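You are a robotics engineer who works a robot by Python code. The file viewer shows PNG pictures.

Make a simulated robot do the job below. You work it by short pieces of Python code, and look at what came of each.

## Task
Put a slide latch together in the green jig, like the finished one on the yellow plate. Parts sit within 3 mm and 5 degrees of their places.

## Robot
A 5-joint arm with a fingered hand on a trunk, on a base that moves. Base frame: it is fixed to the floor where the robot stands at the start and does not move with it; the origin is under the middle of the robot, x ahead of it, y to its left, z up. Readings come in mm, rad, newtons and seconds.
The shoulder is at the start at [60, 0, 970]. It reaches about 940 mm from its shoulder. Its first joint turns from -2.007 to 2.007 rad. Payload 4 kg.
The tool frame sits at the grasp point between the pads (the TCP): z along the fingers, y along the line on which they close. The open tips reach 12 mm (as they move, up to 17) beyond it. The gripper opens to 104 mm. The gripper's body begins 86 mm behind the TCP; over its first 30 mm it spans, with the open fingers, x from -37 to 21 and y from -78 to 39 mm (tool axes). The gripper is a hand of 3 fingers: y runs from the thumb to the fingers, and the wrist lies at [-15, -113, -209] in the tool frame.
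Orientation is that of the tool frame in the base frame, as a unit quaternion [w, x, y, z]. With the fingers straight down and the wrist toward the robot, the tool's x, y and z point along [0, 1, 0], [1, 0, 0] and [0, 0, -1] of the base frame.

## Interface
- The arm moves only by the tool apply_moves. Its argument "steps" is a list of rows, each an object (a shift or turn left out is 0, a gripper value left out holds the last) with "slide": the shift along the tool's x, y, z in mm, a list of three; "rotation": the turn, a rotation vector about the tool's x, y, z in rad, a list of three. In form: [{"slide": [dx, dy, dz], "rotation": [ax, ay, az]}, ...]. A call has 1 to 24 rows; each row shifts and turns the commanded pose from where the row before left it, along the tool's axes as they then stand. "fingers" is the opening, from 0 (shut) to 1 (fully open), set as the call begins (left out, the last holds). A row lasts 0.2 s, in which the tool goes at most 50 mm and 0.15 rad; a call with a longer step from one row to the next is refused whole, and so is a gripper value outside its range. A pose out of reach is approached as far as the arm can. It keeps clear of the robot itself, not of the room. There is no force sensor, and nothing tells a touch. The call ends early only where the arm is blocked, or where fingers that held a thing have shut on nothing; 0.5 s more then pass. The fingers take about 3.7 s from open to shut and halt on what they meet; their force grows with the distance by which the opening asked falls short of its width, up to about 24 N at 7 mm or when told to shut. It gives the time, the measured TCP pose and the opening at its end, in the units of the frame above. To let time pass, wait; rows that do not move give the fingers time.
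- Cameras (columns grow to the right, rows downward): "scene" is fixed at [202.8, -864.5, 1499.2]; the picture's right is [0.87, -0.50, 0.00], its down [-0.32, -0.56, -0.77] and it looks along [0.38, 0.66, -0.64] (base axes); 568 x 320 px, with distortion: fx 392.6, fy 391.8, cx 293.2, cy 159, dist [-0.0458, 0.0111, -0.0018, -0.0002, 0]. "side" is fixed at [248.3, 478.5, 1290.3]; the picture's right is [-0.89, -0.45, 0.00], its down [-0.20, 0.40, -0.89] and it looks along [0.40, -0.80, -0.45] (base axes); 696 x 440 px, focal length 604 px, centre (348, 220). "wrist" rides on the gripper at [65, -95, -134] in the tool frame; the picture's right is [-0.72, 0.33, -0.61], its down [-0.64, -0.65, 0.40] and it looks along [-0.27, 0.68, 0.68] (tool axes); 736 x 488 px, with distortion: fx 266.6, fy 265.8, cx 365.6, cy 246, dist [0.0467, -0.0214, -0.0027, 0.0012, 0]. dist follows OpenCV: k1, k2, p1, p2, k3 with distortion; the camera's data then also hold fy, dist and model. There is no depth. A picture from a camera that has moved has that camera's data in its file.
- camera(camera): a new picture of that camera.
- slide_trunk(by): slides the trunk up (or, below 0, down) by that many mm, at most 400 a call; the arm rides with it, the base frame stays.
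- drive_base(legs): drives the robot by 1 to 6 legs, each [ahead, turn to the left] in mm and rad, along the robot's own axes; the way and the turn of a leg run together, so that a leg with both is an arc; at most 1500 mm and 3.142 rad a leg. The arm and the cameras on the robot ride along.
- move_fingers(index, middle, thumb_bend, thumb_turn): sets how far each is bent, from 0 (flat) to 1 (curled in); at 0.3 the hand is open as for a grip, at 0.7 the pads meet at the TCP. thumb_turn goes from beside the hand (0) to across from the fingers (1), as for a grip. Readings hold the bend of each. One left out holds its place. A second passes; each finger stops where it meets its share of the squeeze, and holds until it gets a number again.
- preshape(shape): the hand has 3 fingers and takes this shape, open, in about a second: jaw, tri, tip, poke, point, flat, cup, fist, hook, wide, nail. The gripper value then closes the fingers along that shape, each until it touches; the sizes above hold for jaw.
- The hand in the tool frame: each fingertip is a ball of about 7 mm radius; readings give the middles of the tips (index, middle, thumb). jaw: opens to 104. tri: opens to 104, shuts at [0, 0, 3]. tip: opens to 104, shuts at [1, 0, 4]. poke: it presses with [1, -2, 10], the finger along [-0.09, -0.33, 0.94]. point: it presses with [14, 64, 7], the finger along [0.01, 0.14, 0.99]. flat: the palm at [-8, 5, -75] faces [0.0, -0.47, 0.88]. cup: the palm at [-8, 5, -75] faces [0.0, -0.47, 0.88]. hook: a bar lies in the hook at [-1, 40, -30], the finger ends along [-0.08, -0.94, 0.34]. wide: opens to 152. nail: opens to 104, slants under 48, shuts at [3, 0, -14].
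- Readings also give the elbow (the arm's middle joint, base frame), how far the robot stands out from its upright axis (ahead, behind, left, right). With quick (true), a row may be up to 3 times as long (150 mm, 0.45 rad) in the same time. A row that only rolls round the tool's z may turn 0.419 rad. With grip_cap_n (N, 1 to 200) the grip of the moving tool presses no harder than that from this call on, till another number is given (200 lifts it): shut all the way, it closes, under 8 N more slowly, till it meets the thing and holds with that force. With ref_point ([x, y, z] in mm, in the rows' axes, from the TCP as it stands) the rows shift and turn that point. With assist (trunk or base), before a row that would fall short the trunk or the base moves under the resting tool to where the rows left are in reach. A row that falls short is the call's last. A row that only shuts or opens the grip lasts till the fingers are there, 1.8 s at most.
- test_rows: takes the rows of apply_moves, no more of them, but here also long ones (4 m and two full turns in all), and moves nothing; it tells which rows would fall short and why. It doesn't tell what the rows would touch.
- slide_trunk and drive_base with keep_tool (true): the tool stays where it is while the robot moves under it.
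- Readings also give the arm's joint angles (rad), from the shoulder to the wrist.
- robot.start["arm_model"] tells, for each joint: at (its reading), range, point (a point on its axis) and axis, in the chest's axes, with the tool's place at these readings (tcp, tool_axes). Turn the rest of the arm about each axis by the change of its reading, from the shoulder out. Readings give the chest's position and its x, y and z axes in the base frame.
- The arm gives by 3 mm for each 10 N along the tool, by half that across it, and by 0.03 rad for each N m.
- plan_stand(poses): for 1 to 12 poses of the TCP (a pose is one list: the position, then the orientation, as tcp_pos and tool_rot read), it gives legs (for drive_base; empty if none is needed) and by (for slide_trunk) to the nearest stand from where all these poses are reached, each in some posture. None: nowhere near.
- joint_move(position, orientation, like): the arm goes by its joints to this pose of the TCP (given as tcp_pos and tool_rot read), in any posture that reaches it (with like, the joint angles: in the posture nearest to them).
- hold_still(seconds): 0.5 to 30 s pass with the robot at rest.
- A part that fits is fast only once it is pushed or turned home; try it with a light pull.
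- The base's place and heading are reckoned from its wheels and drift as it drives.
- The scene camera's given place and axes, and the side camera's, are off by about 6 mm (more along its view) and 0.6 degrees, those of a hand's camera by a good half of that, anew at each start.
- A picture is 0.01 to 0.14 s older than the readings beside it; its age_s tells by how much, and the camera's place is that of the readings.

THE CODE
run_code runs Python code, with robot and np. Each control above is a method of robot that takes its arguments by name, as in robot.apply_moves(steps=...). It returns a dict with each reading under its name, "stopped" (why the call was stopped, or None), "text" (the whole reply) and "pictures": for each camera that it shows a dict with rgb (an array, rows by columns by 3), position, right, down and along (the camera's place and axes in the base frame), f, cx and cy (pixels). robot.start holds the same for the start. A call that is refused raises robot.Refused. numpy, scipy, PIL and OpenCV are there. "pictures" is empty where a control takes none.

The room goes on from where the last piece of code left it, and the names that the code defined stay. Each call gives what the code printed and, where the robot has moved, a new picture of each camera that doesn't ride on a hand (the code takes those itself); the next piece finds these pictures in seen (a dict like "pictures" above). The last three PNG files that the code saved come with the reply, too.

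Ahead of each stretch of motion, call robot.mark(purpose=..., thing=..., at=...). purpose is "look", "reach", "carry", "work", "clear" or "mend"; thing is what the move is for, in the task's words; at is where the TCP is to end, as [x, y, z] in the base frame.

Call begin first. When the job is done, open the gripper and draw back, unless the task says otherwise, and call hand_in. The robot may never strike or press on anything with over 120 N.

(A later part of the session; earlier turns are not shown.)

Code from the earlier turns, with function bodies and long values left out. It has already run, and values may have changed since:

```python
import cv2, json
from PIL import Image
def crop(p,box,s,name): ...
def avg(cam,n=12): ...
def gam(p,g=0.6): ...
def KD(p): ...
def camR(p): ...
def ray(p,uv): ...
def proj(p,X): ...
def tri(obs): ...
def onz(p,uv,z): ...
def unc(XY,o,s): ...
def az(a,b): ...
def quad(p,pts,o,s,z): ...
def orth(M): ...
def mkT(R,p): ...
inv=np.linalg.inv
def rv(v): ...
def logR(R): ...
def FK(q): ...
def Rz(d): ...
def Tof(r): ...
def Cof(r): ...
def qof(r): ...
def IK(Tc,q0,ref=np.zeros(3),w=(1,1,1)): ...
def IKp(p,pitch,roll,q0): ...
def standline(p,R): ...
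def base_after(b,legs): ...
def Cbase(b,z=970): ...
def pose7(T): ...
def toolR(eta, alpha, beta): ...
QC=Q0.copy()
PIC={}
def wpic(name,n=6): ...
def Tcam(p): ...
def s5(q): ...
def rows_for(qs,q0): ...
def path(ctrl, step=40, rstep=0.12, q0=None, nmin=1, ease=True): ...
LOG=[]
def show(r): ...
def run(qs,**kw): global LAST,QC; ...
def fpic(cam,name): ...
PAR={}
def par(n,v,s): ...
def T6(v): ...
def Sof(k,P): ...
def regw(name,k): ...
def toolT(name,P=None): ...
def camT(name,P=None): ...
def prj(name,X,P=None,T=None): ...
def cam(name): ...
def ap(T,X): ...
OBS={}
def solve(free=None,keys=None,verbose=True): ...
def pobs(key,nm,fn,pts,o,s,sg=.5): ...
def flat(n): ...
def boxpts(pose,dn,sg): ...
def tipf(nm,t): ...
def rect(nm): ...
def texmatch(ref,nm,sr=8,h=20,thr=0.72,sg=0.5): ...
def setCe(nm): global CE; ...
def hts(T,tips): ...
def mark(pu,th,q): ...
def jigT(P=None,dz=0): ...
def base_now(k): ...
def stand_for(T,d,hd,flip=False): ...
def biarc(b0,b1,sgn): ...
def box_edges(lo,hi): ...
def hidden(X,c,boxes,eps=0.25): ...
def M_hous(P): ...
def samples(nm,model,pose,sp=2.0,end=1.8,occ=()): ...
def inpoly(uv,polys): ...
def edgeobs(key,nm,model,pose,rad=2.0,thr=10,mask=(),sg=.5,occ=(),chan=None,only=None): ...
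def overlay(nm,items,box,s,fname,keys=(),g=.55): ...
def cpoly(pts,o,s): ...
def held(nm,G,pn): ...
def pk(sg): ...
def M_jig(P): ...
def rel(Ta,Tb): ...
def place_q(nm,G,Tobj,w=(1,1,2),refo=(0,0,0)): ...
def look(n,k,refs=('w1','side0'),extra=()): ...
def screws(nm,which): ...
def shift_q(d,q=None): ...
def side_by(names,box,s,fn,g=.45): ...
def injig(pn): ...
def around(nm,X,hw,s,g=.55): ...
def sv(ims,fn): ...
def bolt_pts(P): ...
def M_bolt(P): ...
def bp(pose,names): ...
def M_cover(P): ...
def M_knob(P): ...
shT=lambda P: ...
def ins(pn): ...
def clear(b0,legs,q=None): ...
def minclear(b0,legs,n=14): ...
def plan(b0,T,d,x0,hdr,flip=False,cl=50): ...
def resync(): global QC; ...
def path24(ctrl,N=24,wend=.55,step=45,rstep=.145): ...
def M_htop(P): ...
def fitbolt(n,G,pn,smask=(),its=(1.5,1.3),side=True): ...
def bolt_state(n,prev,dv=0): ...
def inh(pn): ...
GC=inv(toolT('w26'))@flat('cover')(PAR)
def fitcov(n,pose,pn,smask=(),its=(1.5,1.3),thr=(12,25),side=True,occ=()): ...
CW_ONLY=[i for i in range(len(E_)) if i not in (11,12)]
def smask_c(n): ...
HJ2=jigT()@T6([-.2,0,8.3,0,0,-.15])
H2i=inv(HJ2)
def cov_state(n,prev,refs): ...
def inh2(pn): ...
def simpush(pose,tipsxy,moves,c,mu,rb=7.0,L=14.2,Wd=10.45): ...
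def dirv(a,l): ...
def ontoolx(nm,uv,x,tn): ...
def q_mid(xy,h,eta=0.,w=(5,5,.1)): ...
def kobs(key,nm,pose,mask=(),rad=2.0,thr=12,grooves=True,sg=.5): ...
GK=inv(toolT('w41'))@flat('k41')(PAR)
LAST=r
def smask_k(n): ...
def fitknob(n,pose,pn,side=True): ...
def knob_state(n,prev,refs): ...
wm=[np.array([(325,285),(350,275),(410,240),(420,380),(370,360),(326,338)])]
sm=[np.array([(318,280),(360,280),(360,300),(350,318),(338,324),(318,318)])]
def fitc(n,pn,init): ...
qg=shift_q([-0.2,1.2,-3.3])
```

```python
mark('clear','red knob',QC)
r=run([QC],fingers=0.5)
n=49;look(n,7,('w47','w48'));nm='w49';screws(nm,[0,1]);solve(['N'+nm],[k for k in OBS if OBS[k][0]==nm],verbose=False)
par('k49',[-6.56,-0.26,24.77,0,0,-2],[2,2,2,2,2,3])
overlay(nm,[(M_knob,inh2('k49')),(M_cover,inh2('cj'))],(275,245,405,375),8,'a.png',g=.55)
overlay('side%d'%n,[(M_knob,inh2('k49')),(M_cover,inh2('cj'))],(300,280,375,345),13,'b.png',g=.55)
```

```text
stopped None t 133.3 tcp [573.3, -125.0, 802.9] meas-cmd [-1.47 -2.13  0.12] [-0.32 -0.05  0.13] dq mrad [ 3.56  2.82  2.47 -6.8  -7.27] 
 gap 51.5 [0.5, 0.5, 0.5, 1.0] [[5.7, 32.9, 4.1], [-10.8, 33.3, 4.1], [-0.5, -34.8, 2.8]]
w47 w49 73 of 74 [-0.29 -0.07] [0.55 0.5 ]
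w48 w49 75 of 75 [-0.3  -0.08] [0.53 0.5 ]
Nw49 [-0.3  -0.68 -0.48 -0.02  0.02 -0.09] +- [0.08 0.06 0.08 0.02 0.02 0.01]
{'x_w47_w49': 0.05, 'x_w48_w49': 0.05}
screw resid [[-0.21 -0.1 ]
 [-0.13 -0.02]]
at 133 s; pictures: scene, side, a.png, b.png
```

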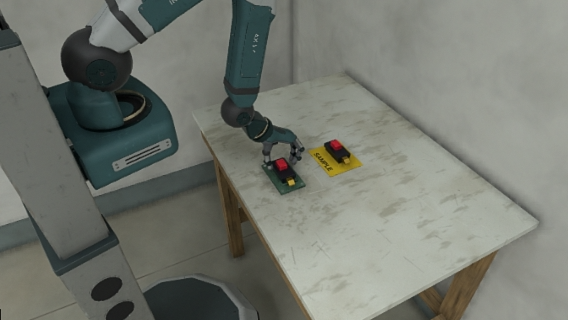

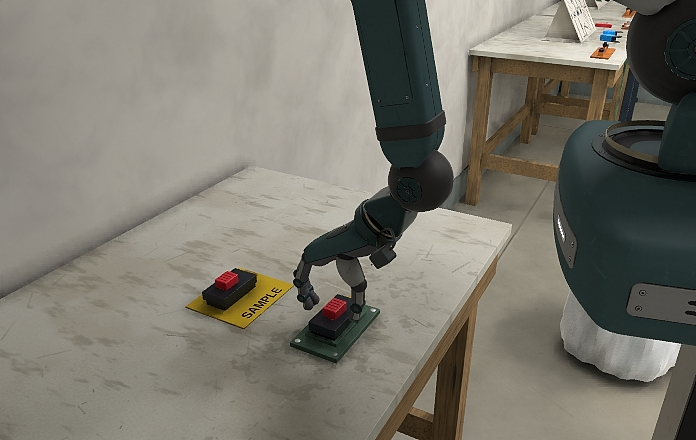

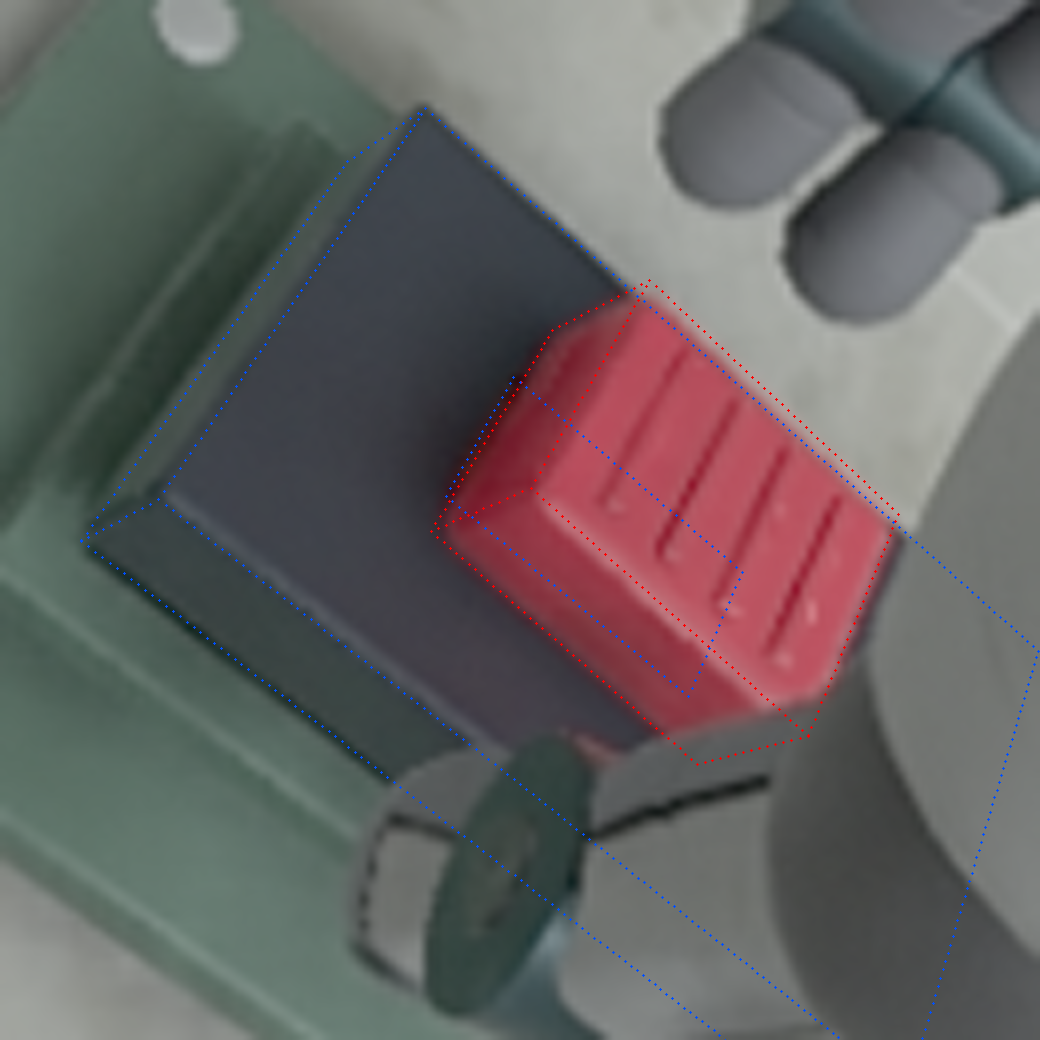

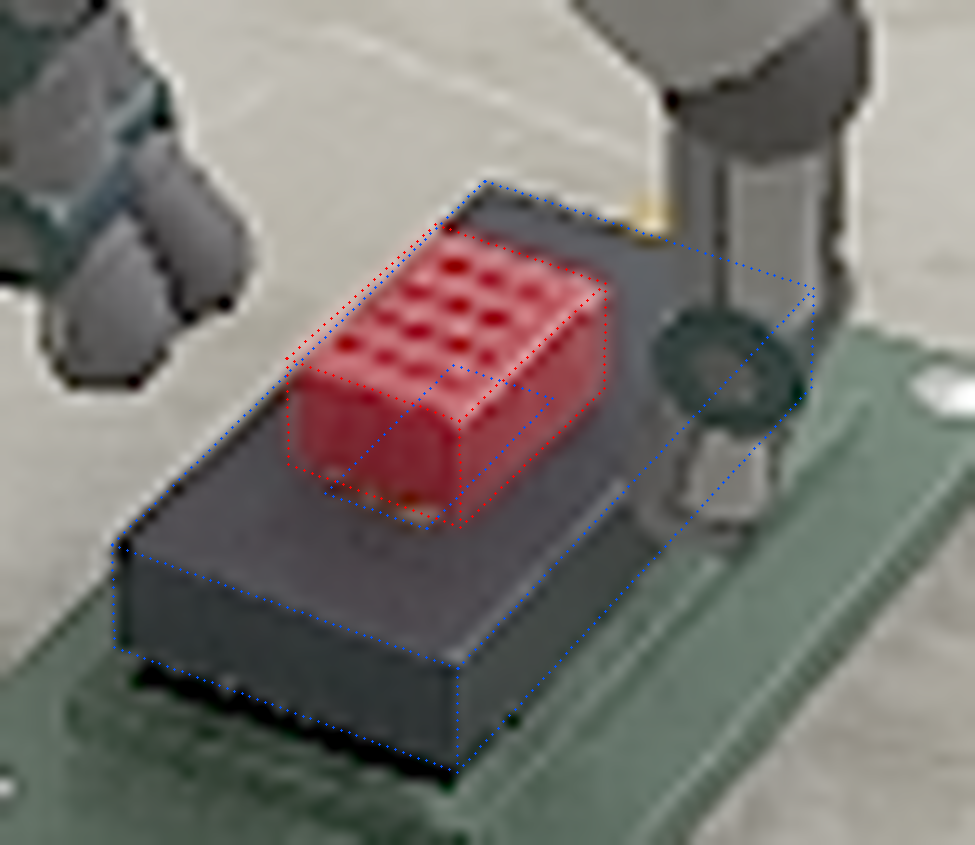

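```python
m49=[cpoly([(600,745),(815,685),(850,640),(900,520),(1040,520),(1040,1040),(600,1040)],(275,245),8)]
for it in range(3):
    ks=kobs('K49','w49',inh2('k49'),m49)+kobs('Ks49','side49',inh2('k49'),(),grooves=False,rad=1.5,thr=25)+kobs('Kc49','scene49',inh2('k49'),(),grooves=False,rad=1.5,thr=25)
    solve(['k49'],ks,verbose=it==2)
par('sk2',PAR['sk'],[2,2,2,.05,.05,3])
for it in range(3):
    ks=kobs('SK49','w49',ins('sk2'),(),grooves=False)+kobs('SKs49','side49',ins('sk2'),(),grooves=False,rad=1.5,thr=25)+kobs('SKc49','scene49',ins('sk2'),(),grooves=False,rad=1.5,thr=25)
    ks=[k for k in ks if len(OBS[k][2])]
    solve(['sk2'],ks,verbose=it==2)
Image.fromarray(PIC['w49']['rgb'].astype(np.uint8)).save('a.png')
overlay('side49',[(M_knob,ins('sk2')),(M_cover,ins('sc'))],(190,255,265,320),13,'b.png',g=.55)
```

```text
k49 [-6.55 -0.65 24.93  0.1  -0.42 -2.79] +- [0.13 0.19 0.2  1.   0.39 0.4 ]
{'K49': 0.28, 'K49g': 0.14, 'Ks49': 0.15, 'Kc49': 0.28}
sk2 [-7.45  0.09 24.09 -0.   -0.   -0.68] +- [0.17 0.3  0.19 0.05 0.05 0.87]
{'SK49': 0.29, 'SKs49': 0.16, 'SKc49': 0.15}
at 133 s; pictures: a.png, b.png
```

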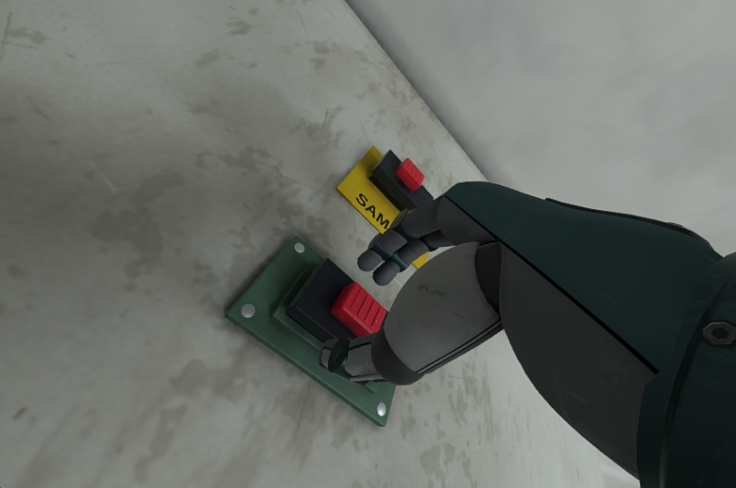

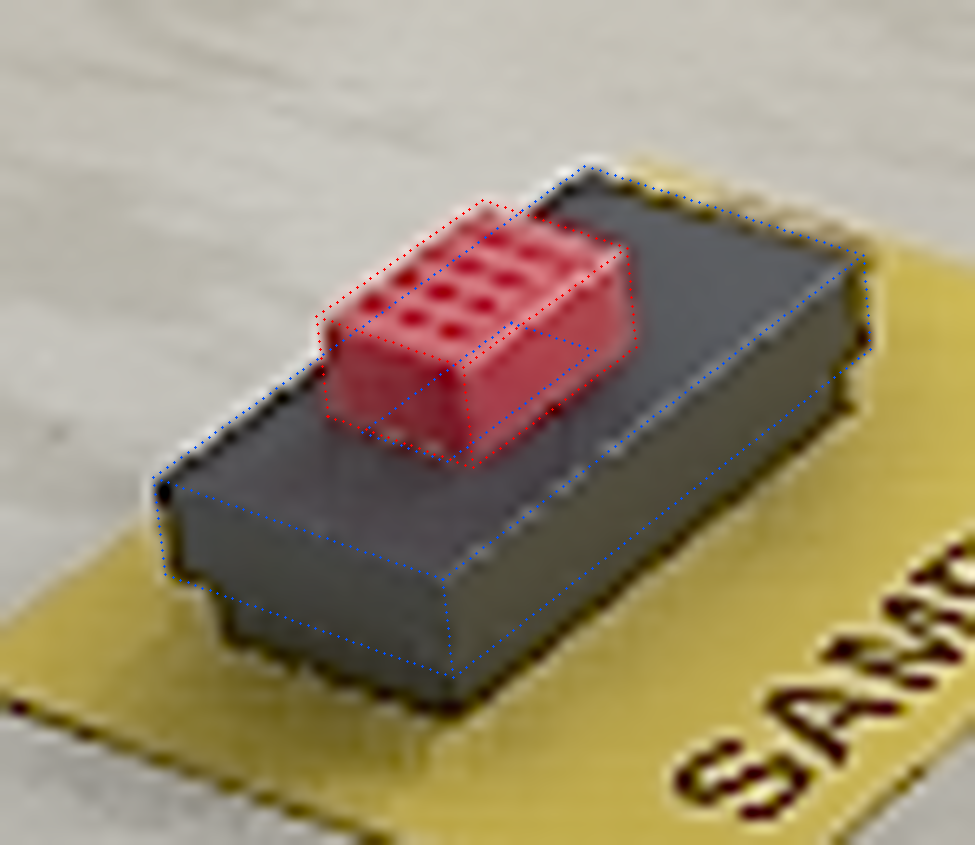

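```python
print(CW_ONLY)
print({k:np.round(v,2) for k,v in PAR.items() if not (k[0] in 'Ng' )})
for nm in ('scene49','side49'):
    print(nm,prj(nm,ap(HJ2,[0,0,20])),prj(nm,ap(shT(PAR),[0,0,20])))
overlay('scene49',[(M_knob,inh2('k49')),(M_cover,inh2('cj')),(M_knob,ins('sk2')),(M_cover,ins('sc'))],(258,130,362,198),14,'a.png',g=.55)
```

```text
[0, 1, 2, 3, 4, 5, 6, 7, 8, 9, 10, 13, 14]
{'E': array([-0.51, -1.32,  5.01,  0.  ,  0.04, -0.34]), 'side': array([ 6.19, -3.2 , 10.28, -0.23,  0.1 , -0.24]), 'scene': array([ 8.48,  2.94, -1.11,  0.05, -0.52, -0.08]), 'zt': array([760.69]), 'hous': array([699.88,  -5.11, -28.24]), 'HD': array([75.39, 35.4 , 19.09]), 'jig': array([ 576.35, -151.68,  -91.92]), 'SD': array([114.27,  58.05,   8.08]), 'plate': array([ 746.87, -157.67,  -91.96]), 'YD': array([130.29, 110.47,   1.43]), 'S2': array([-0.63, -9.99, -0.06]), 'RD': array([88.84, 48.92, 13.37]), 'PD': array([78.32, 37.77]), 'JD': array([129.14,  73.06,   7.65]), 'hj': array([-0.1 , -0.31,  8.42,  0.65,  0.18, -0.11]), 'bolt': array([ 852.41, -322.44,  139.53]), 'BD': array([56.09, 25.81, 12.02]), 'BN': array([29.09, 15.34,  9.08,  3.63]), 'BP': array([-8.5 , 16.97, 11.61, 25.36]), 'cover': array([ 866.42, -148.48,   68.03]), 'CD': array([78.4 , 42.  , 13.33]), 'CS': array([-6.78, 26.96, 12.46]), 'knob': array([1020.73, -146.38,  -32.84]), 'KD': array([29.4 , 21.53, 13.61]), 'sh': array([-8.84, 11.23,  3.8 ,  0.  , -0.  ,  0.  ]), 'sc': array([-1.51,  0.  ,  9.89,  0.  ,  0.  , -0.  ]), 'sk': array([-7.71, -0.  , 24.85, -0.  , -0.  ,  0.  ]), 'sb': array([ 0.43,  0.  ,  7.17,  0.  , -0.  ,  0.  ]), 'S3': array([-0.2 ,  4.57, -0.38]), 'S4': array([ 5.35, -0.42, -0.77]), 'S5': array([  5.03, -15.12,  -0.92]), 'bj': array([0.2, 0. , 7. , 0. , 0. , 0. ]), 'S6': array([  6.61, -11.09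,  -0.88]), 'hj2': array([-0.24,  0.04,  8.29,  0.31,  0.15, -0.16]), 'cj': array([-0.93,  0.14,  9.53,  0.56, -0.04, -0.1 ]), 'S0': array([0., 0., 0.]), 'S7': array([  5.42, -16.33,  -1.54]), 'k39': array([1016.84, -154.5 ,  -53.48]), 'k40': array([ 997.16, -159.01,  -85.79]), 'k41': array([ 968.28, -156.32,  -92.12]), 'KR': array([29.4 , 21.53, 13.61,  1.29]), 'KG': array([ 6.06, -0.53]), 'c46': array([-1.8 , -0.81,  9.88, -2.8 ,  0.34, -0.76]), 'c47': array([-1.68, -1.56,  9.1 , -7.95,  0.41, -0.76]), 'k49': array([-6.55, -0.65, 24.93,  0.1 , -0.42, -2.79]), 'sk2': array([-7.45,  0.09, 24.09, -0.  , -0.  , -0.68])}
scene49 [[282.23 168.46]] [[336.81 148.8 ]]
side49 [[336.17 312.64]] [[230.07 283.8 ]]
at 133 s; pictures: a.png
```

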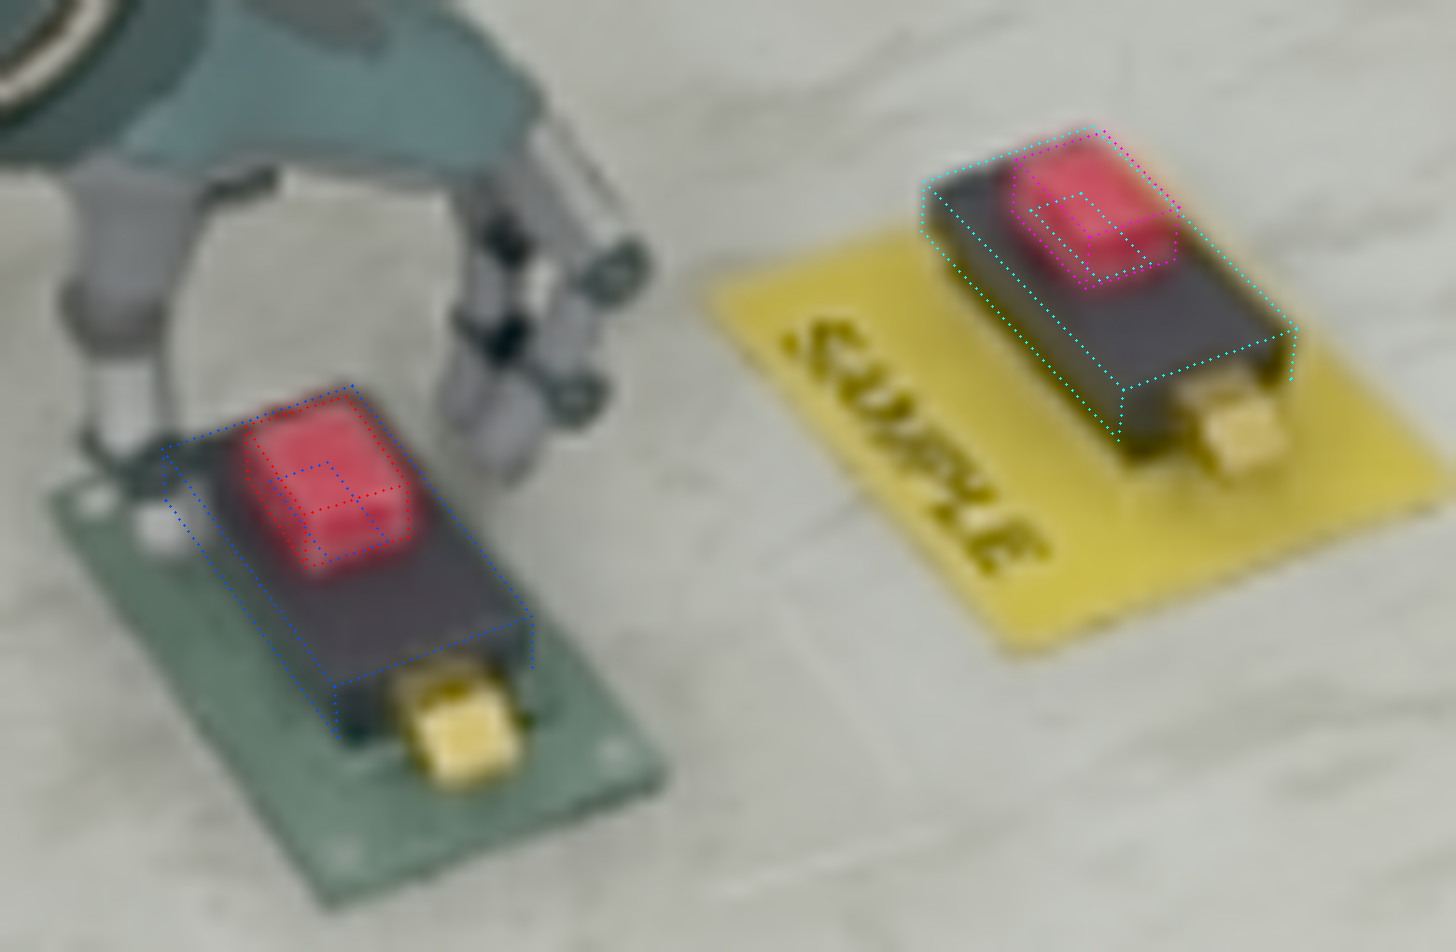

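```python
X=ap(shT(PAR),[-7,0,25]);out=[]
for nm in PIC:
    if nm[0]=='w' and 'N'+nm in PAR:
        Tc=camT(nm);d=ap(inv(Tc),X)[0];uv=prj(nm,X)[0]
        if d[2]>0 and 20<uv[0]<716 and 20<uv[1]<468 and abs(d[0]/d[2])<1.6 and abs(d[1]/d[2])<1.1: out.append((np.linalg.norm(d),nm,uv,ap(inv(shT(PAR)),Tc[:3,3])[0]))
out.sort(key=lambda o:o[0])
tiles=[]
for o in out[:48]:
    print(o[1],round(o[0]),np.round(o[2]),np.round(o[3]))
    u,v=o[2].astype(int);im=np.pad(gam(PIC[o[1]],.55),((60,60),(60,60),(0,0)))[v:v+120,u:u+120]
    im=cv2.resize(np.clip(im,0,255).astype(np.uint8),(180,180));cv2.putText(im,o[1],(2,14),0,.5,(255,255,0));tiles.append(im)
while len(tiles)%8: tiles.append(np.zeros((180,180,3),np.uint8))
Image.fromarray(np.vstack([np.hstack(tiles[i:i+8]) for i in range(0,len(tiles),8)])).save('a.png')
```

```text
w14 235 [200.  25.] [178. -37. 166.]
w17 258 [194.  38.] [188. -41. 188.]
w36 287 [362. 298.] [  -1. -109.  290.]
w10 299 [417. 157.] [ -97. -265.  131.]
w9 300 [414. 158.] [ -98. -265.  132.]
w8 301 [414. 158.] [ -98. -266.  133.]
w7 303 [410. 158.] [ -97. -266.  139.]
w46 312 [403. 177.] [ -65. -271.  170.]
w45 313 [402. 178.] [ -64. -271.  172.]
w49 313 [406. 178.] [ -66. -272.  170.]
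w48 314 [405. 179.] [ -66. -272.  171.]
w47 314 [403. 180.] [ -65. -270.  173.]
w44 315 [400. 179.] [ -64. -270.  176.]
w43 319 [398. 182.] [ -65. -272.  181.]
w6 322 [384. 169.] [ -97. -271.  174.]
w11 325 [368. 383.] [-212. -140.  235.]
w42 327 [388. 190.] [ -67. -270.  199.]
w12 435 [372. 156.] [ 275. -256.  235.]
w1 442 [333. 309.] [  -7. -254.  386.]
at 133 s; pictures: a.png
```

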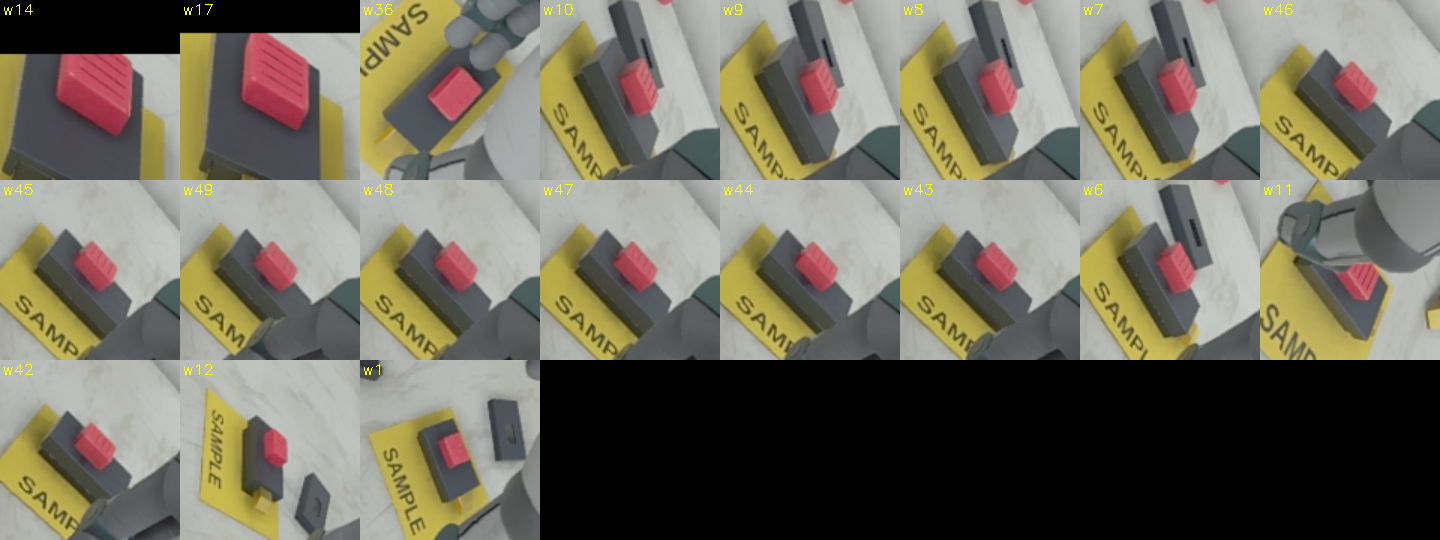

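```python
E=M_cover(PAR)[0]
for i,e in enumerate(E[:11]): print(i,e.ravel())
top=[i for i,e in enumerate(E[:11]) if e[0,2]>1 and e[1,2]>1]
def kmask(nm,pose,g=2.5):
    uv=prj(nm,ap(pose(PAR),M_knob(PAR)[0].reshape(-1,3)));h=cv2.convexHull(uv.astype(np.float32))[:,0];c=h.mean(0);d=h-c
    return c+d*(1+g/np.linalg.norm(d,axis=1))[:,None]
for nm in ('w44','w45','w46','w47','w48','w10','w7','w6','side49','side0','scene49'):
    par('tc',PAR['sc'],[2,.01,2,.01,.01,.01]);par('tk',[-7.5,0,24.4,0,0,0],[2,.01,2,.01,.01,.01])
    for it in range(3):
        n1=edgeobs('tC',nm,M_cover,ins('tc'),rad=1.5,thr=25,mask=[kmask(nm,ins('tk'))],only=range(11))
        ks=kobs('tK',nm,ins('tk'),(),grooves=False,rad=1.5,thr=20)
        solve(['tc','tk'],['tC']+ks,verbose=False)
    print(nm,n1,PAR['tc'][[0,2]],PAR['tk'][[0,2]],'diff',(PAR['tk']-PAR['tc'])[[0,2]])
    if nm=='w46': overlay(nm,[(M_knob,ins('tk')),(M_cover,ins('tc'))],(358,140,448,230),11,'a.png',g=.55)
```

```text
0 [-39.2 -21.    0.   39.2 -21.    0. ]
1 [-39.2  -21.    13.33  39.2  -21.    13.33]
2 [-39.2  21.    0.   39.2  21.    0. ]
3 [-39.2   21.    13.33  39.2   21.    13.33]
4 [-39.2 -21.    0.  -39.2  21.    0. ]
5 [-39.2  -21.    13.33 -39.2   21.    13.33]
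6 [ 39.2  -21.    13.33  39.2   21.    13.33]
7 [-39.2  -21.     0.   -39.2  -21.    13.33]
8 [-39.2   21.     0.   -39.2   21.    13.33]
9 [ 39.2  -21.     0.    39.2  -21.    13.33]
10 [39.2  21.    0.   39.2  21.   13.33]
w44 34 [-1.69  9.55] [-7.5  24.16] diff [-5.81 14.61]
w45 36 [-1.66  9.63] [-7.58 24.15] diff [-5.92 14.52]
w46 34 [-1.66  9.63] [-7.58 24.14] diff [-5.92 14.51]
w47 30 [-1.65  9.6 ] [-7.54 24.13] diff [-5.9  14.54]
w48 28 [-1.81  9.65] [-7.39 24.18] diff [-5.58 14.53]
w10 20 [-1.67  9.71] [-7.88 24.39] diff [-6.21 14.68]
w7 23 [-1.72  9.6 ] [-7.84 24.31] diff [-6.11 14.71]
w6 32 [-1.88  9.7 ] [-7.83 24.37] diff [-5.95 14.67]
side49 36 [-0.98  9.15] [-7.6  24.01] diff [-6.62 14.86]
side0 35 [-1.12  9.24] [-7.73 24.12] diff [-6.61 14.88]
scene49 17 [-2.13  7.08] [-7.8  23.96] diff [-5.67 16.88]
at 133 s; pictures: a.png
```

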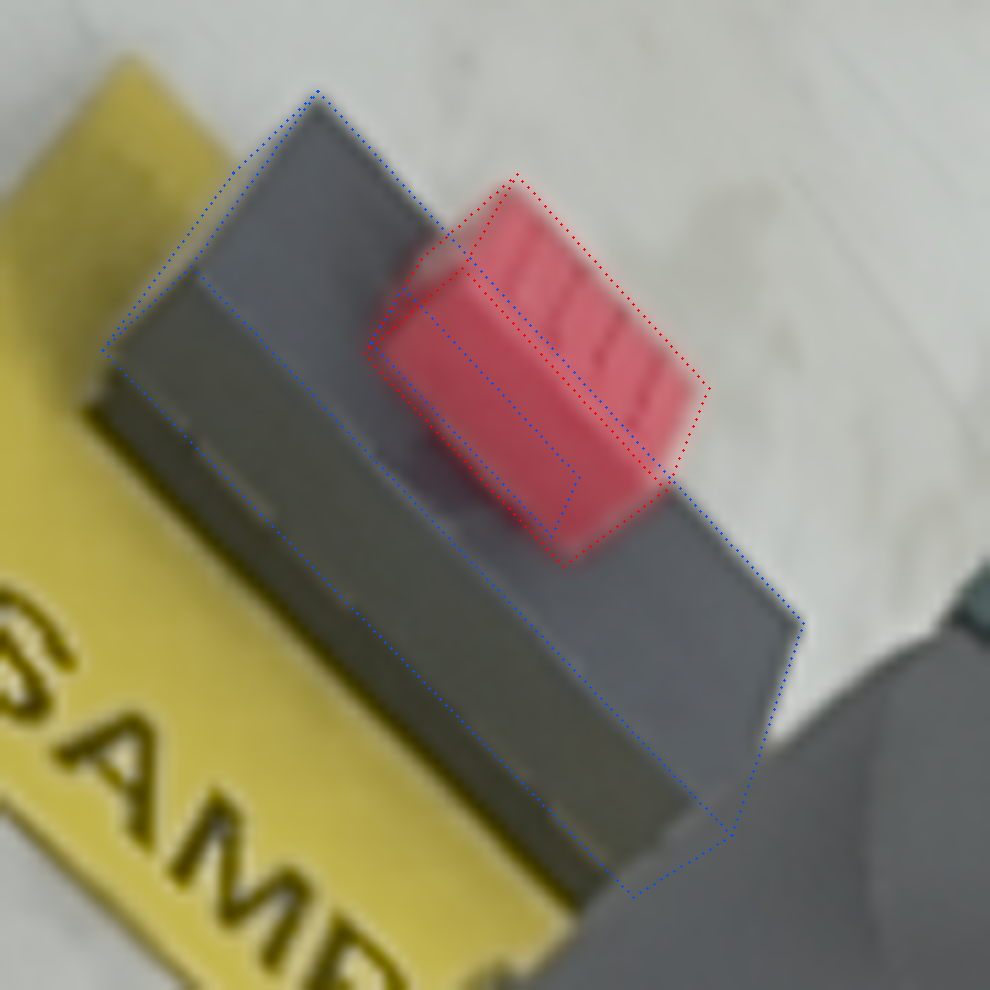

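```python
fm={'w49':[cpoly([(350,760),(560,720),(815,685),(850,640),(900,480),(1400,400),(1400,1500),(350,1500)],(275,245),8)],
    'side49':[cpoly([(620,150),(880,150),(880,400),(760,580),(620,580)],(300,280),13)],
    'scene49':[cpoly([(80,400),(220,420),(230,580),(120,580)],(258,130),14),cpoly([(380,650),(500,640),(540,760),(430,800)],(258,130),14)]}
for yk in (0,-0.6):
  for nm in ('w49','side49','scene49'):
    par('tc',[-0.93,0,9.53,0,0,0],[2,.01,2,.01,.01,.01]);par('tk',[-6.5,yk,24.6,0,0,-2.8],[2,.01,2,.01,.01,.01])
    for it in range(3):
        n1=edgeobs('tC',nm,M_cover,inh2('tc'),rad=1.5,thr=25,mask=[kmask(nm,inh2('tk'))]+fm[nm],only=range(11))
        ks=kobs('tK',nm,inh2('tk'),m49 if nm=='w49' else (),grooves=False,rad=1.5,thr=20)
        solve(['tc','tk'],['tC']+ks,verbose=False)
    print(yk,nm,n1,PAR['tc'][[0,2]],PAR['tk'][[0,2]],'diff',(PAR['tk']-PAR['tc'])[[0,2]])
# history of the knob height with tilt fixed
for n in range(44,49):
    T=held('w%d'%n,GK,'g%d'%n)(PAR);print(n,rel(HJ2,T),'centre',ap(H2i@T,[0,0,6.8]))
print(ap(T6(PAR['k49']),[0,0,6.8]))
```

```text
0 w49 14 [-0.93 10.24] [-6.17 24.02] diff [-5.24 13.78]
0 side49 29 [-0.45  9.25] [-5.49 23.97] diff [-5.04 14.72]
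0 scene49 3 [-0.93 12.42] [-6.04 24.92] diff [-5.11 12.5 ]
-0.6 w49 14 [-0.93 10.24] [-6.55 24.87] diff [-5.62 14.63]
-0.6 side49 29 [-0.45  9.25] [-6.5  24.79] diff [-6.06 15.54]
-0.6 scene49 3 [-0.93 12.42] [-5.13 25.84] diff [-4.2  13.43]
44 [-6.81  0.1  29.15  0.6   0.63  0.18] centre [[-6.74  0.02 35.95]]
45 [-4.84  0.36 26.05  0.21 -0.85 -3.  ] centre [[-4.94  0.34 32.85]]
46 [-4.82  0.33 24.63  0.26 -0.07 -3.05] centre [[-4.83  0.3  31.43]]
47 [-6.03  0.51 27.02  0.41  1.31 -3.05] centre [[-5.88  0.46 33.82]]
48 [-6.56 -0.26 24.77  1.31  0.59 -2.83] centre [[-6.49 -0.42 31.56]]
[[-6.6  -0.66 31.73]]
at 133 s; pictures: none, as the robot has not moved
```

```python
for n in range(26,38):
    if 'g%d'%n in PAR and 'w%d'%n in PIC:
        try:
            T=held('w%d'%n,GC,'g%d'%n)(PAR);print(n,rel(HJ2,T),'tool z',toolT('w%d'%n)[2,3].round(2),PIC['w%d'%n].get('t'))
        except Exception as e: print(n,e)
for q,l in LOG[-32:]:
    c=(Cof(l)@FK(q))[:3,3];print(l['t'],'cmd',np.round(FK(q)[:3,3],1),'meas-cmd',np.round(np.array(l['tcp_pos'])-c,1),l['finger_gap'],np.round((qof(l)-q)*1000))
```

```text
27 [-12.79 283.64  59.54  -0.6    0.85 160.28] tool z 841.46 None
28 [-7.51 -4.93 57.91 -0.92 -1.74  0.16] tool z 840.2 None
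29 [-2.38  0.31 25.36  0.31 -1.07 -0.01] tool z 807.66 None
30 [-1.68 -0.23 17.1   0.26 -0.9   0.61] tool z 799.38 None
31 [-1.31 -0.14 10.88  0.6   0.09  0.51] tool z 793.29 None
32 [-1.57 -0.29  9.63  0.04 -0.08 -0.22] tool z 790.82 None
33 [-1.46 -0.3   9.55  0.19 -0.18 -0.63] tool z 790.23 None
34 [-1.04  0.43 10.74  0.18  1.01 -0.5 ] tool z 793.16 None
48.1 cmd [ 313.2 -372.6 -123.2] meas-cmd [ 1.2 -0.2 -1.1] 21.2 [-0.  4. -6.  4. -0.]
58.9 cmd [  45.5 -477.9 -163.9] meas-cmd [-3.5 -1.4  0.4] 20.8 [ 1. -5. 10. -4. -1.]
59.7 cmd [  46.8 -479.8 -166.3] meas-cmd [-1.7 -1.3  0.2] 20.8 [-2. -1.  5.  0.  4.]
60.5 cmd [  46.3 -479.  -168.6] meas-cmd [-2.4 -1.  -0.7] 20.8 [ 0. -5. 10. -8.  3.]
62.1 cmd [  46.3 -479.  -168.6] meas-cmd [-2.5 -0.9 -0.2] 39.0 [ 0. -7. 10. -6.  3.]
67.3 cmd [ 134.1 -759.  -153.3] meas-cmd [ 1.3 -1.4 -1.2] 57.1 [ -0.  18. -32.  22.  -1.]
69.1 cmd [ 133.7 -758.7 -196.2] meas-cmd [-1.5  0.1  1.9] 57.5 [ -1. -11.  20. -14.  -2.]
70.6 cmd [ 133.9 -759.9 -196.8] meas-cmd [-2.6  1.1  2.2] 38.0 [ -3. -10.  19. -12.  -0.]
72.1 cmd [ 132.7 -756.4 -128.7] meas-cmd [-4.5 -0.8  0.2] 37.6 [ -1. -14.  26. -16.  -2.]
77.4 cmd [  69.3 -497.5 -128.1] meas-cmd [-3.6 -2.8 -0.7] 37.6 [ 2. -1.  9. -3. -3.]
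80.7 cmd [  62.9 -499.6 -162.5] meas-cmd [ 0.3  1.3 -1. ] 37.7 [-2.  0. -2.  1.  3.]
82.2 cmd [  62.7 -499.3 -171.5] meas-cmd [ 0.3 -1.   0.4] 36.6 [ 0.  2. -2.  3.  1.]
83.6 cmd [  62.7 -499.4 -179.5] meas-cmd [-0.4 -1.   2.8] 34.1 [ 0. -2. -2.  6.  3.]
85.0 cmd [  62.7 -499.4 -185. ] meas-cmd [1.6 1.3 5. ] 34.3 [-2. -4. -8. 13.  3.]
85.6 cmd [  62.7 -499.4 -188.5] meas-cmd [1.1 1.2 8.2] 34.5 [ -2. -12.  -2.  13.   1.]
86.9 cmd [  63.  -499.7 -177.3] meas-cmd [ 1.1 -0.5 -0.9] 33.5 [ 3. -0. -3.  3.  1.]
87.6 cmd [  63.  -499.4 -179.6] meas-cmd [ 1.6 -1.5 -0.9] 33.5 [ 3.  2. -5.  4.  1.]
89.1 cmd [  63.  -499.4 -179.6] meas-cmd [ 1.5 -1.2 -1.2] 54.4 [ 3.  2. -5.  4. -1.]
92.8 cmd [  58.6 -640.1  -74.7] meas-cmd [0.2 1.7 1. ] 54.4 [-3. -4.  5. -1.  3.]
108.4 cmd [ 813.7 -130.9 -169.4] meas-cmd [-1.8  2.5 -2.8] 75.8 [-4. -1.  7. -7.  1.]
109.9 cmd [ 825.5 -131.5 -196. ] meas-cmd [-0.8 -3.9 -0. ] 75.8 [ 2. -3.  1. -2. -7.]
111.1 cmd [ 820.3 -149.8 -198.1] meas-cmd [-0.8 -2.9  0.8] 75.8 [  4.   1. -11.   7.  -5.]
112.8 cmd [ 794.4 -154.8 -198.3] meas-cmd [ 0.5 -4.1  0.8] 75.8 [  2.   4. -10.   5.  -0.]
117.4 cmd [ 794.4 -154.8 -198.3] meas-cmd [ 0.5 -4.2  0.7] 16.3 [  4.   4. -10.   7.  -0.]
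123.6 cmd [ 414.1  -64.8 -362.7] meas-cmd [0.7 0.1 0.5] 16.2 [-1. -3. -1.  7.  7.]
125.1 cmd [ 414.3  -66.7 -379.2] meas-cmd [ 0.3 -0.2 -1.2] 16.2 [ -1.   1.   4. -10.   2.]
126.5 cmd [ 415.2  -67.4 -384.7] meas-cmd [ 0.8 -1.1  0.1] 16.1 [ 1.  2.  3. -7. -0.]
127.8 cmd [ 415.1  -67.3 -391.7] meas-cmd [ 1.2 -1.3  1.7] 14.5 [ 1. -8.  7. -4. -4.]
129.0 cmd [ 415.2  -66.8 -397.7] meas-cmd [-0.8 -2.6  8.3] 14.5 [  2. -24.  15.   2.  -0.]
130.5 cmd [ 415.5  -65.9 -386.9] meas-cmd [-0.8 -1.5  1. ] 13.9 [ 0.  1.  2. -3. -9.]
132.0 cmd [ 415.5  -64.7 -390.2] meas-cmd [-0.9 -1.9  1.4] 13.8 [ 4. -1.  3. -6. -9.]
133.3 cmd [ 415.5  -64.7 -390.2] meas-cmd [-1.5 -2.1  0.1] 51.5 [ 4.  3.  2. -7. -7.]
at 133 s; pictures: none, as the robot has not moved
```

```python
setCe('w49');p=(H2i@toolT('w49'))[:3,3];print('tcp in housing',p)
d=HJ2[:3,:3]@(np.array([-8.3,0.1,55.5])-p);print(d)
qg=shift_q(d);mark('reach','red knob',qg)
qs=[shift_q(d*f) for f in (.45,.8,.95,1)]+[qg]
r=run(qs,fingers=0.0,grip_cap_n=12)
n=50;look(n,7,('w48','w49'));nm='w50';screws(nm,[0,1]);solve(['N'+nm],[k for k in OBS if OBS[k][0]==nm],verbose=False)
print('tips',ap(H2i@toolT(nm),np.array(LAST['fingertips'])))
overlay(nm,[(M_knob,inh2('k49')),(M_cover,inh2('cj'))],(265,255,405,395),7,'a.png',g=.55)
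overlay('side%d'%n,[(M_knob,inh2('k49')),(M_cover,inh2('cj'))],(300,265,375,345),12,'b.png',g=.55)
```

```text
tcp in housing [-10.58   2.33  34.88]
[-2.31 -2.2  20.62]
stopped None t 134.8 tcp [571.5, -127.2, 824.1] meas-cmd [-1.1  -2.01  0.66] [-0.16 -0.2   0.17] dq mrad [  4.08   4.17   4.17 -11.84  -7.27] 
 gap 13.5 [0.66, 0.67, 0.62, 1.0] [[6.3, 11.7, 4.1], [-11.3, 11.6, 4.2], [0.3, -19.6, 2.2]]
w48 w50 75 of 75 [ 1.92 -0.08] [0.54 0.3 ]
w49 w50 70 of 70 [ 1.91 -0.08] [0.56 0.29]
Nw50 [ 0.07 -1.01  0.35  0.02 -0.05 -0.03] +- [0.1  0.06 0.09 0.02 0.03 0.02]
{'x_w48_w50': 0.06, 'x_w49_w50': 0.05}
screw resid [[-0.19 -0.28]
 [-0.04 -0.02]]
tips [[-14.22  11.5   51.26]
 [  3.38  11.72  51.29]
 [ -7.67 -19.69  53.1 ]]
at 135 s; pictures: scene, side, a.png, b.png
```

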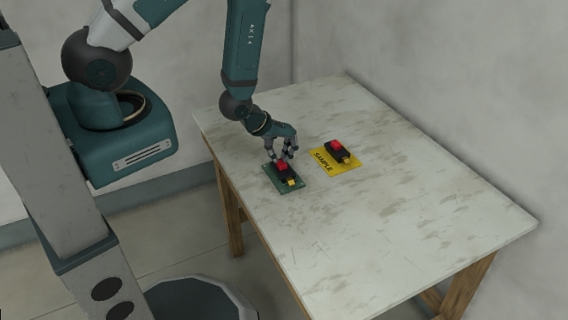

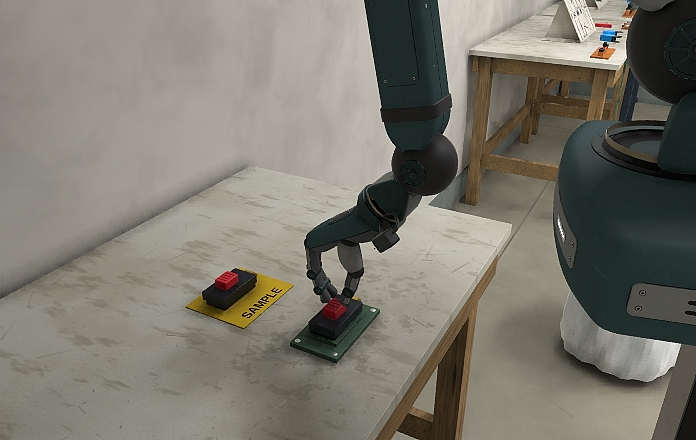

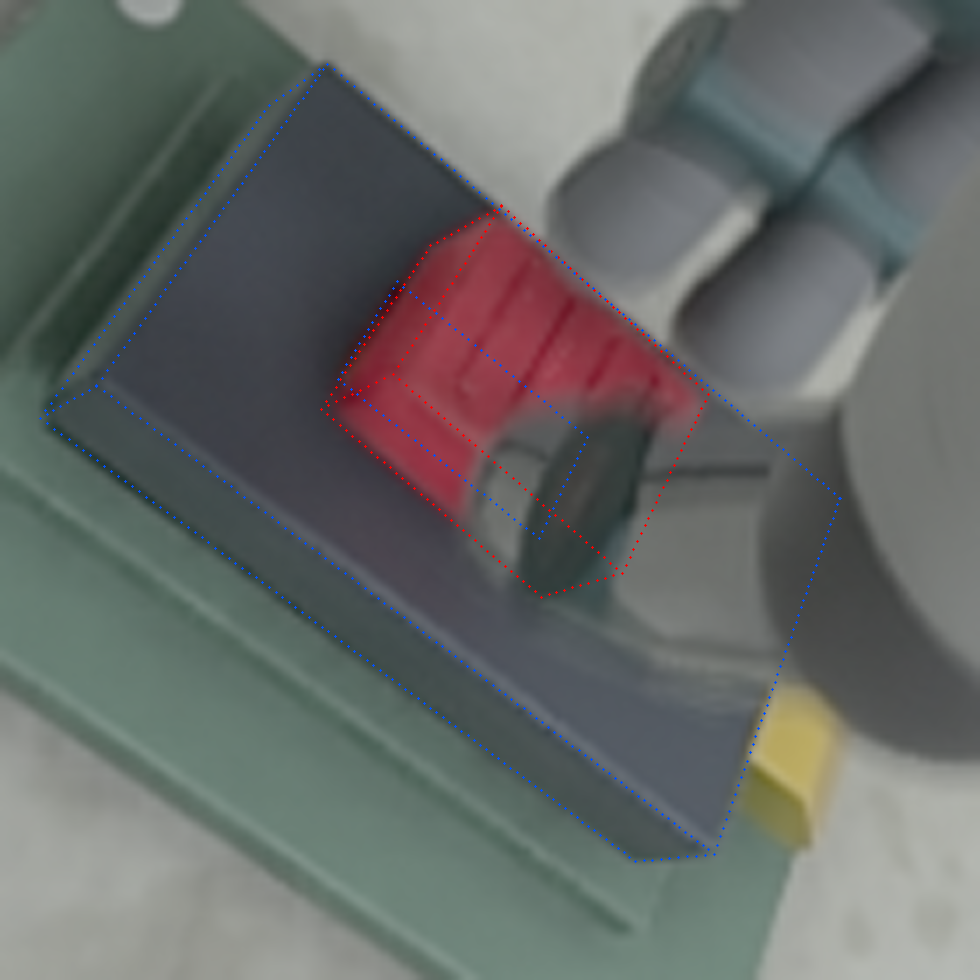

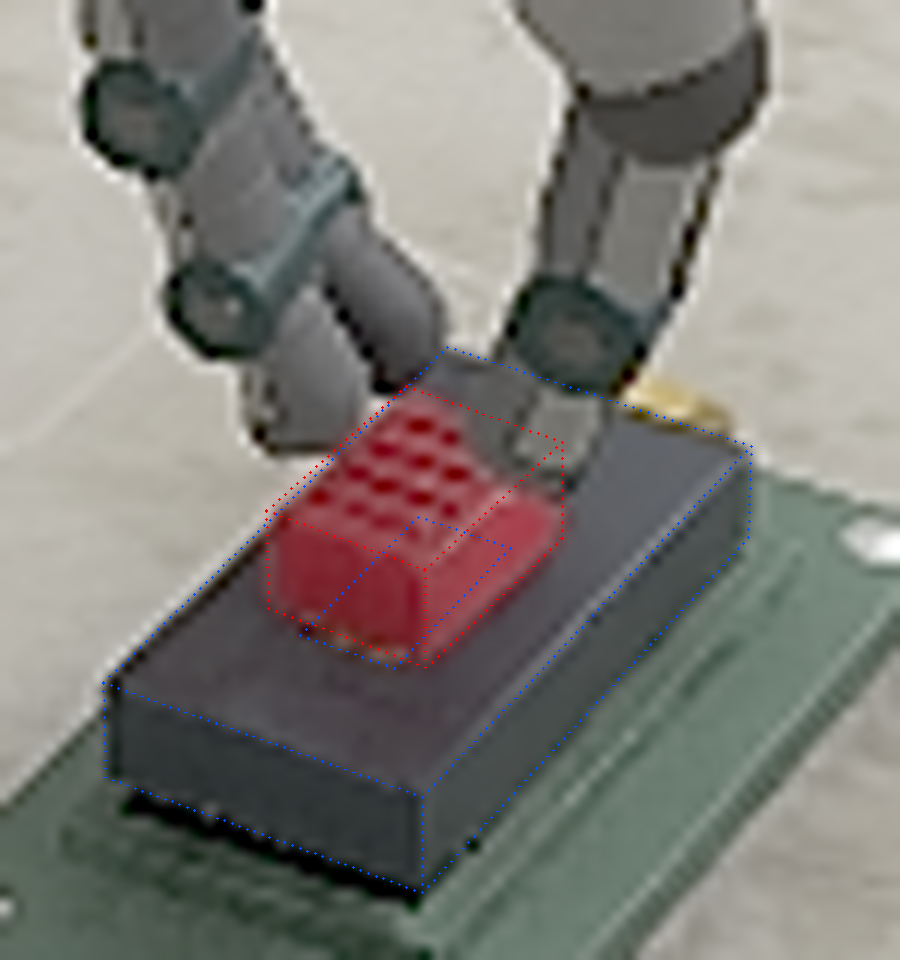

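```python
r=robot.camera(camera='wrist');print({k:r.get(k) for k in ('t','finger_gap','fingertips','bend','tcp_pos')})
if 'fingertips' in r: LAST=r
n=51;look(n,7,('w49','w50'));nm='w51';screws(nm,[0,1]);solve(['N'+nm],[k for k in OBS if OBS[k][0]==nm],verbose=False)
print('tips',ap(H2i@toolT(nm),np.array(LAST['fingertips'])))
overlay(nm,[(M_knob,inh2('k49')),(M_cover,inh2('cj'))],(265,255,405,395),7,'a.png',g=.55)
overlay('side%d'%n,[(M_knob,inh2('k49')),(M_cover,inh2('cj'))],(300,265,375,345),12,'b.png',g=.55)
```

```text
{'t': None, 'finger_gap': None, 'fingertips': None, 'bend': None, 'tcp_pos': None}
w49 w51 70 of 70 [ 1.92 -0.07] [0.56 0.27]
w50 w51 92 of 92 [ 1.93 -0.06] [0.59 0.27]
Nw51 [ 0.06 -1.    0.34  0.03 -0.05 -0.03] +- [0.09 0.06 0.09 0.02 0.02 0.01]
{'x_w49_w51': 0.05, 'x_w50_w51': 0.03}
screw resid [[-0.11 -0.19]
 [ 0.02  0.01]]
tips [[-14.23  11.51  51.27]
 [  3.37  11.73  51.29]
 [ -7.68 -19.68  53.11]]
at 135 s; pictures: a.png, b.png
```

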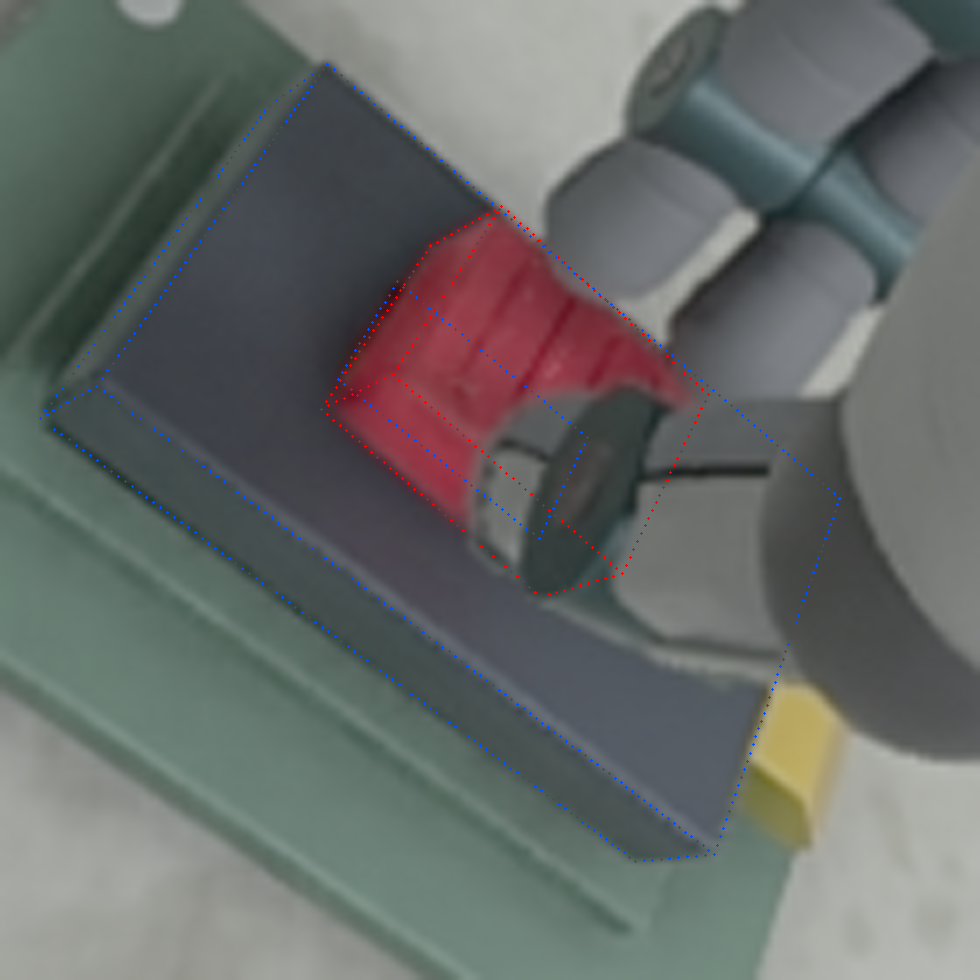

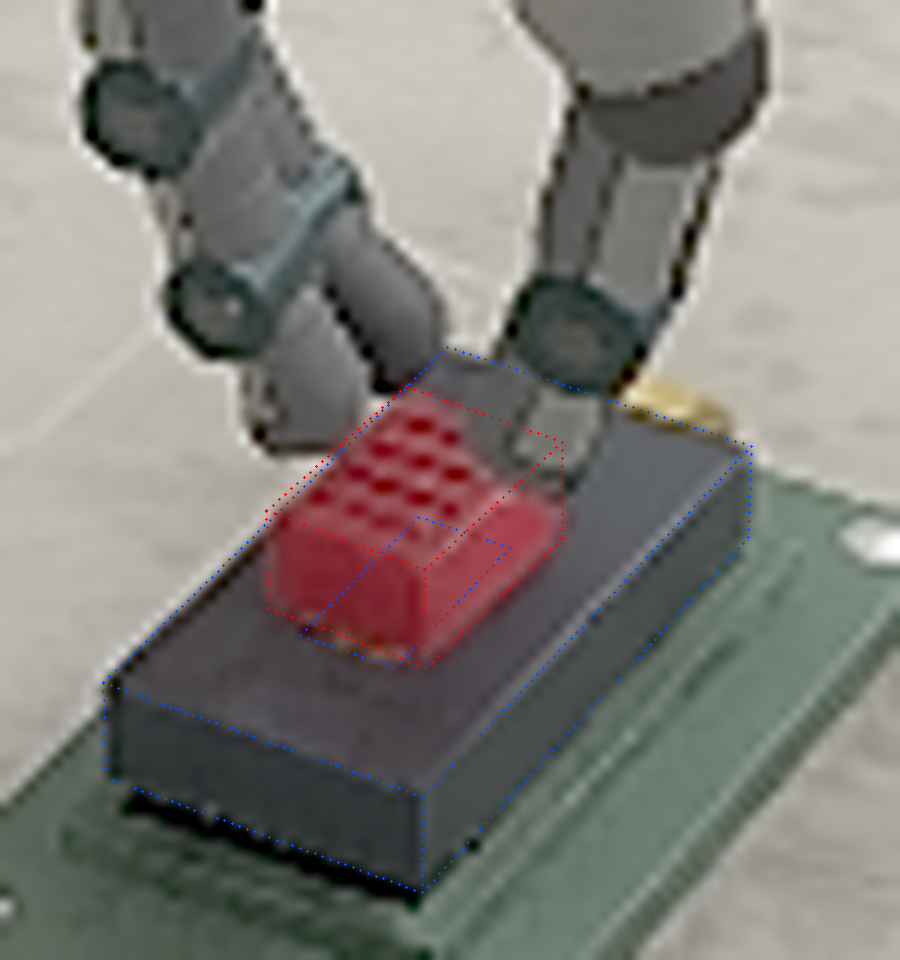

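```python
print(r['text'],r.keys())
def tipov(nm,Tt,tips,box,s,fn):
    x0,y0,x1,y1=box;im=cv2.resize(np.ascontiguousarray(np.clip(gam(PIC[nm],.55),0,255).astype(np.uint8)[y0:y1,x0:x1]),None,fx=s,fy=s,interpolation=cv2.INTER_CUBIC)
    for t in tips:
        X=ap(Tt,t)[0];c=camT(nm)[:3,3];d=(X-c)/np.linalg.norm(X-c);a=np.cross(d,[0,0,1.]);a/=np.linalg.norm(a);b=np.cross(d,a)
        th=np.linspace(0,2*np.pi,50);uv=prj(nm,X+7*(np.outer(np.cos(th),a)+np.outer(np.sin(th),b)))
        for u,v in uv: cv2.circle(im,(int((u-x0+.5)*s),int((v-y0+.5)*s)),1,(255,255,0),-1)
    return im
sh=[[6,7,4],[-11,7,4],[0,-8,3]]
A=np.hstack([tipov('w49',toolT('w49'),[[5.7,32.9,4.1],[-10.8,33.3,4.1],[-0.5,-34.8,2.8]],(305,235,425,385),6,0),tipov('w51',toolT('w51'),sh,(305,235,425,385),6,0)])
B=np.hstack([tipov('side49',toolT('w49'),[[5.7,32.9,4.1],[-10.8,33.3,4.1],[-0.5,-34.8,2.8]],(295,265,375,335),9,0),tipov('side51',toolT('w51'),sh,(295,265,375,335),9,0)])
Image.fromarray(A).save('a.png');Image.fromarray(B).save('b.png')
```

```text
taken dict_keys(['stopped', 'text', 'taken', 'pictures'])
at 135 s; pictures: a.png, b.png
```

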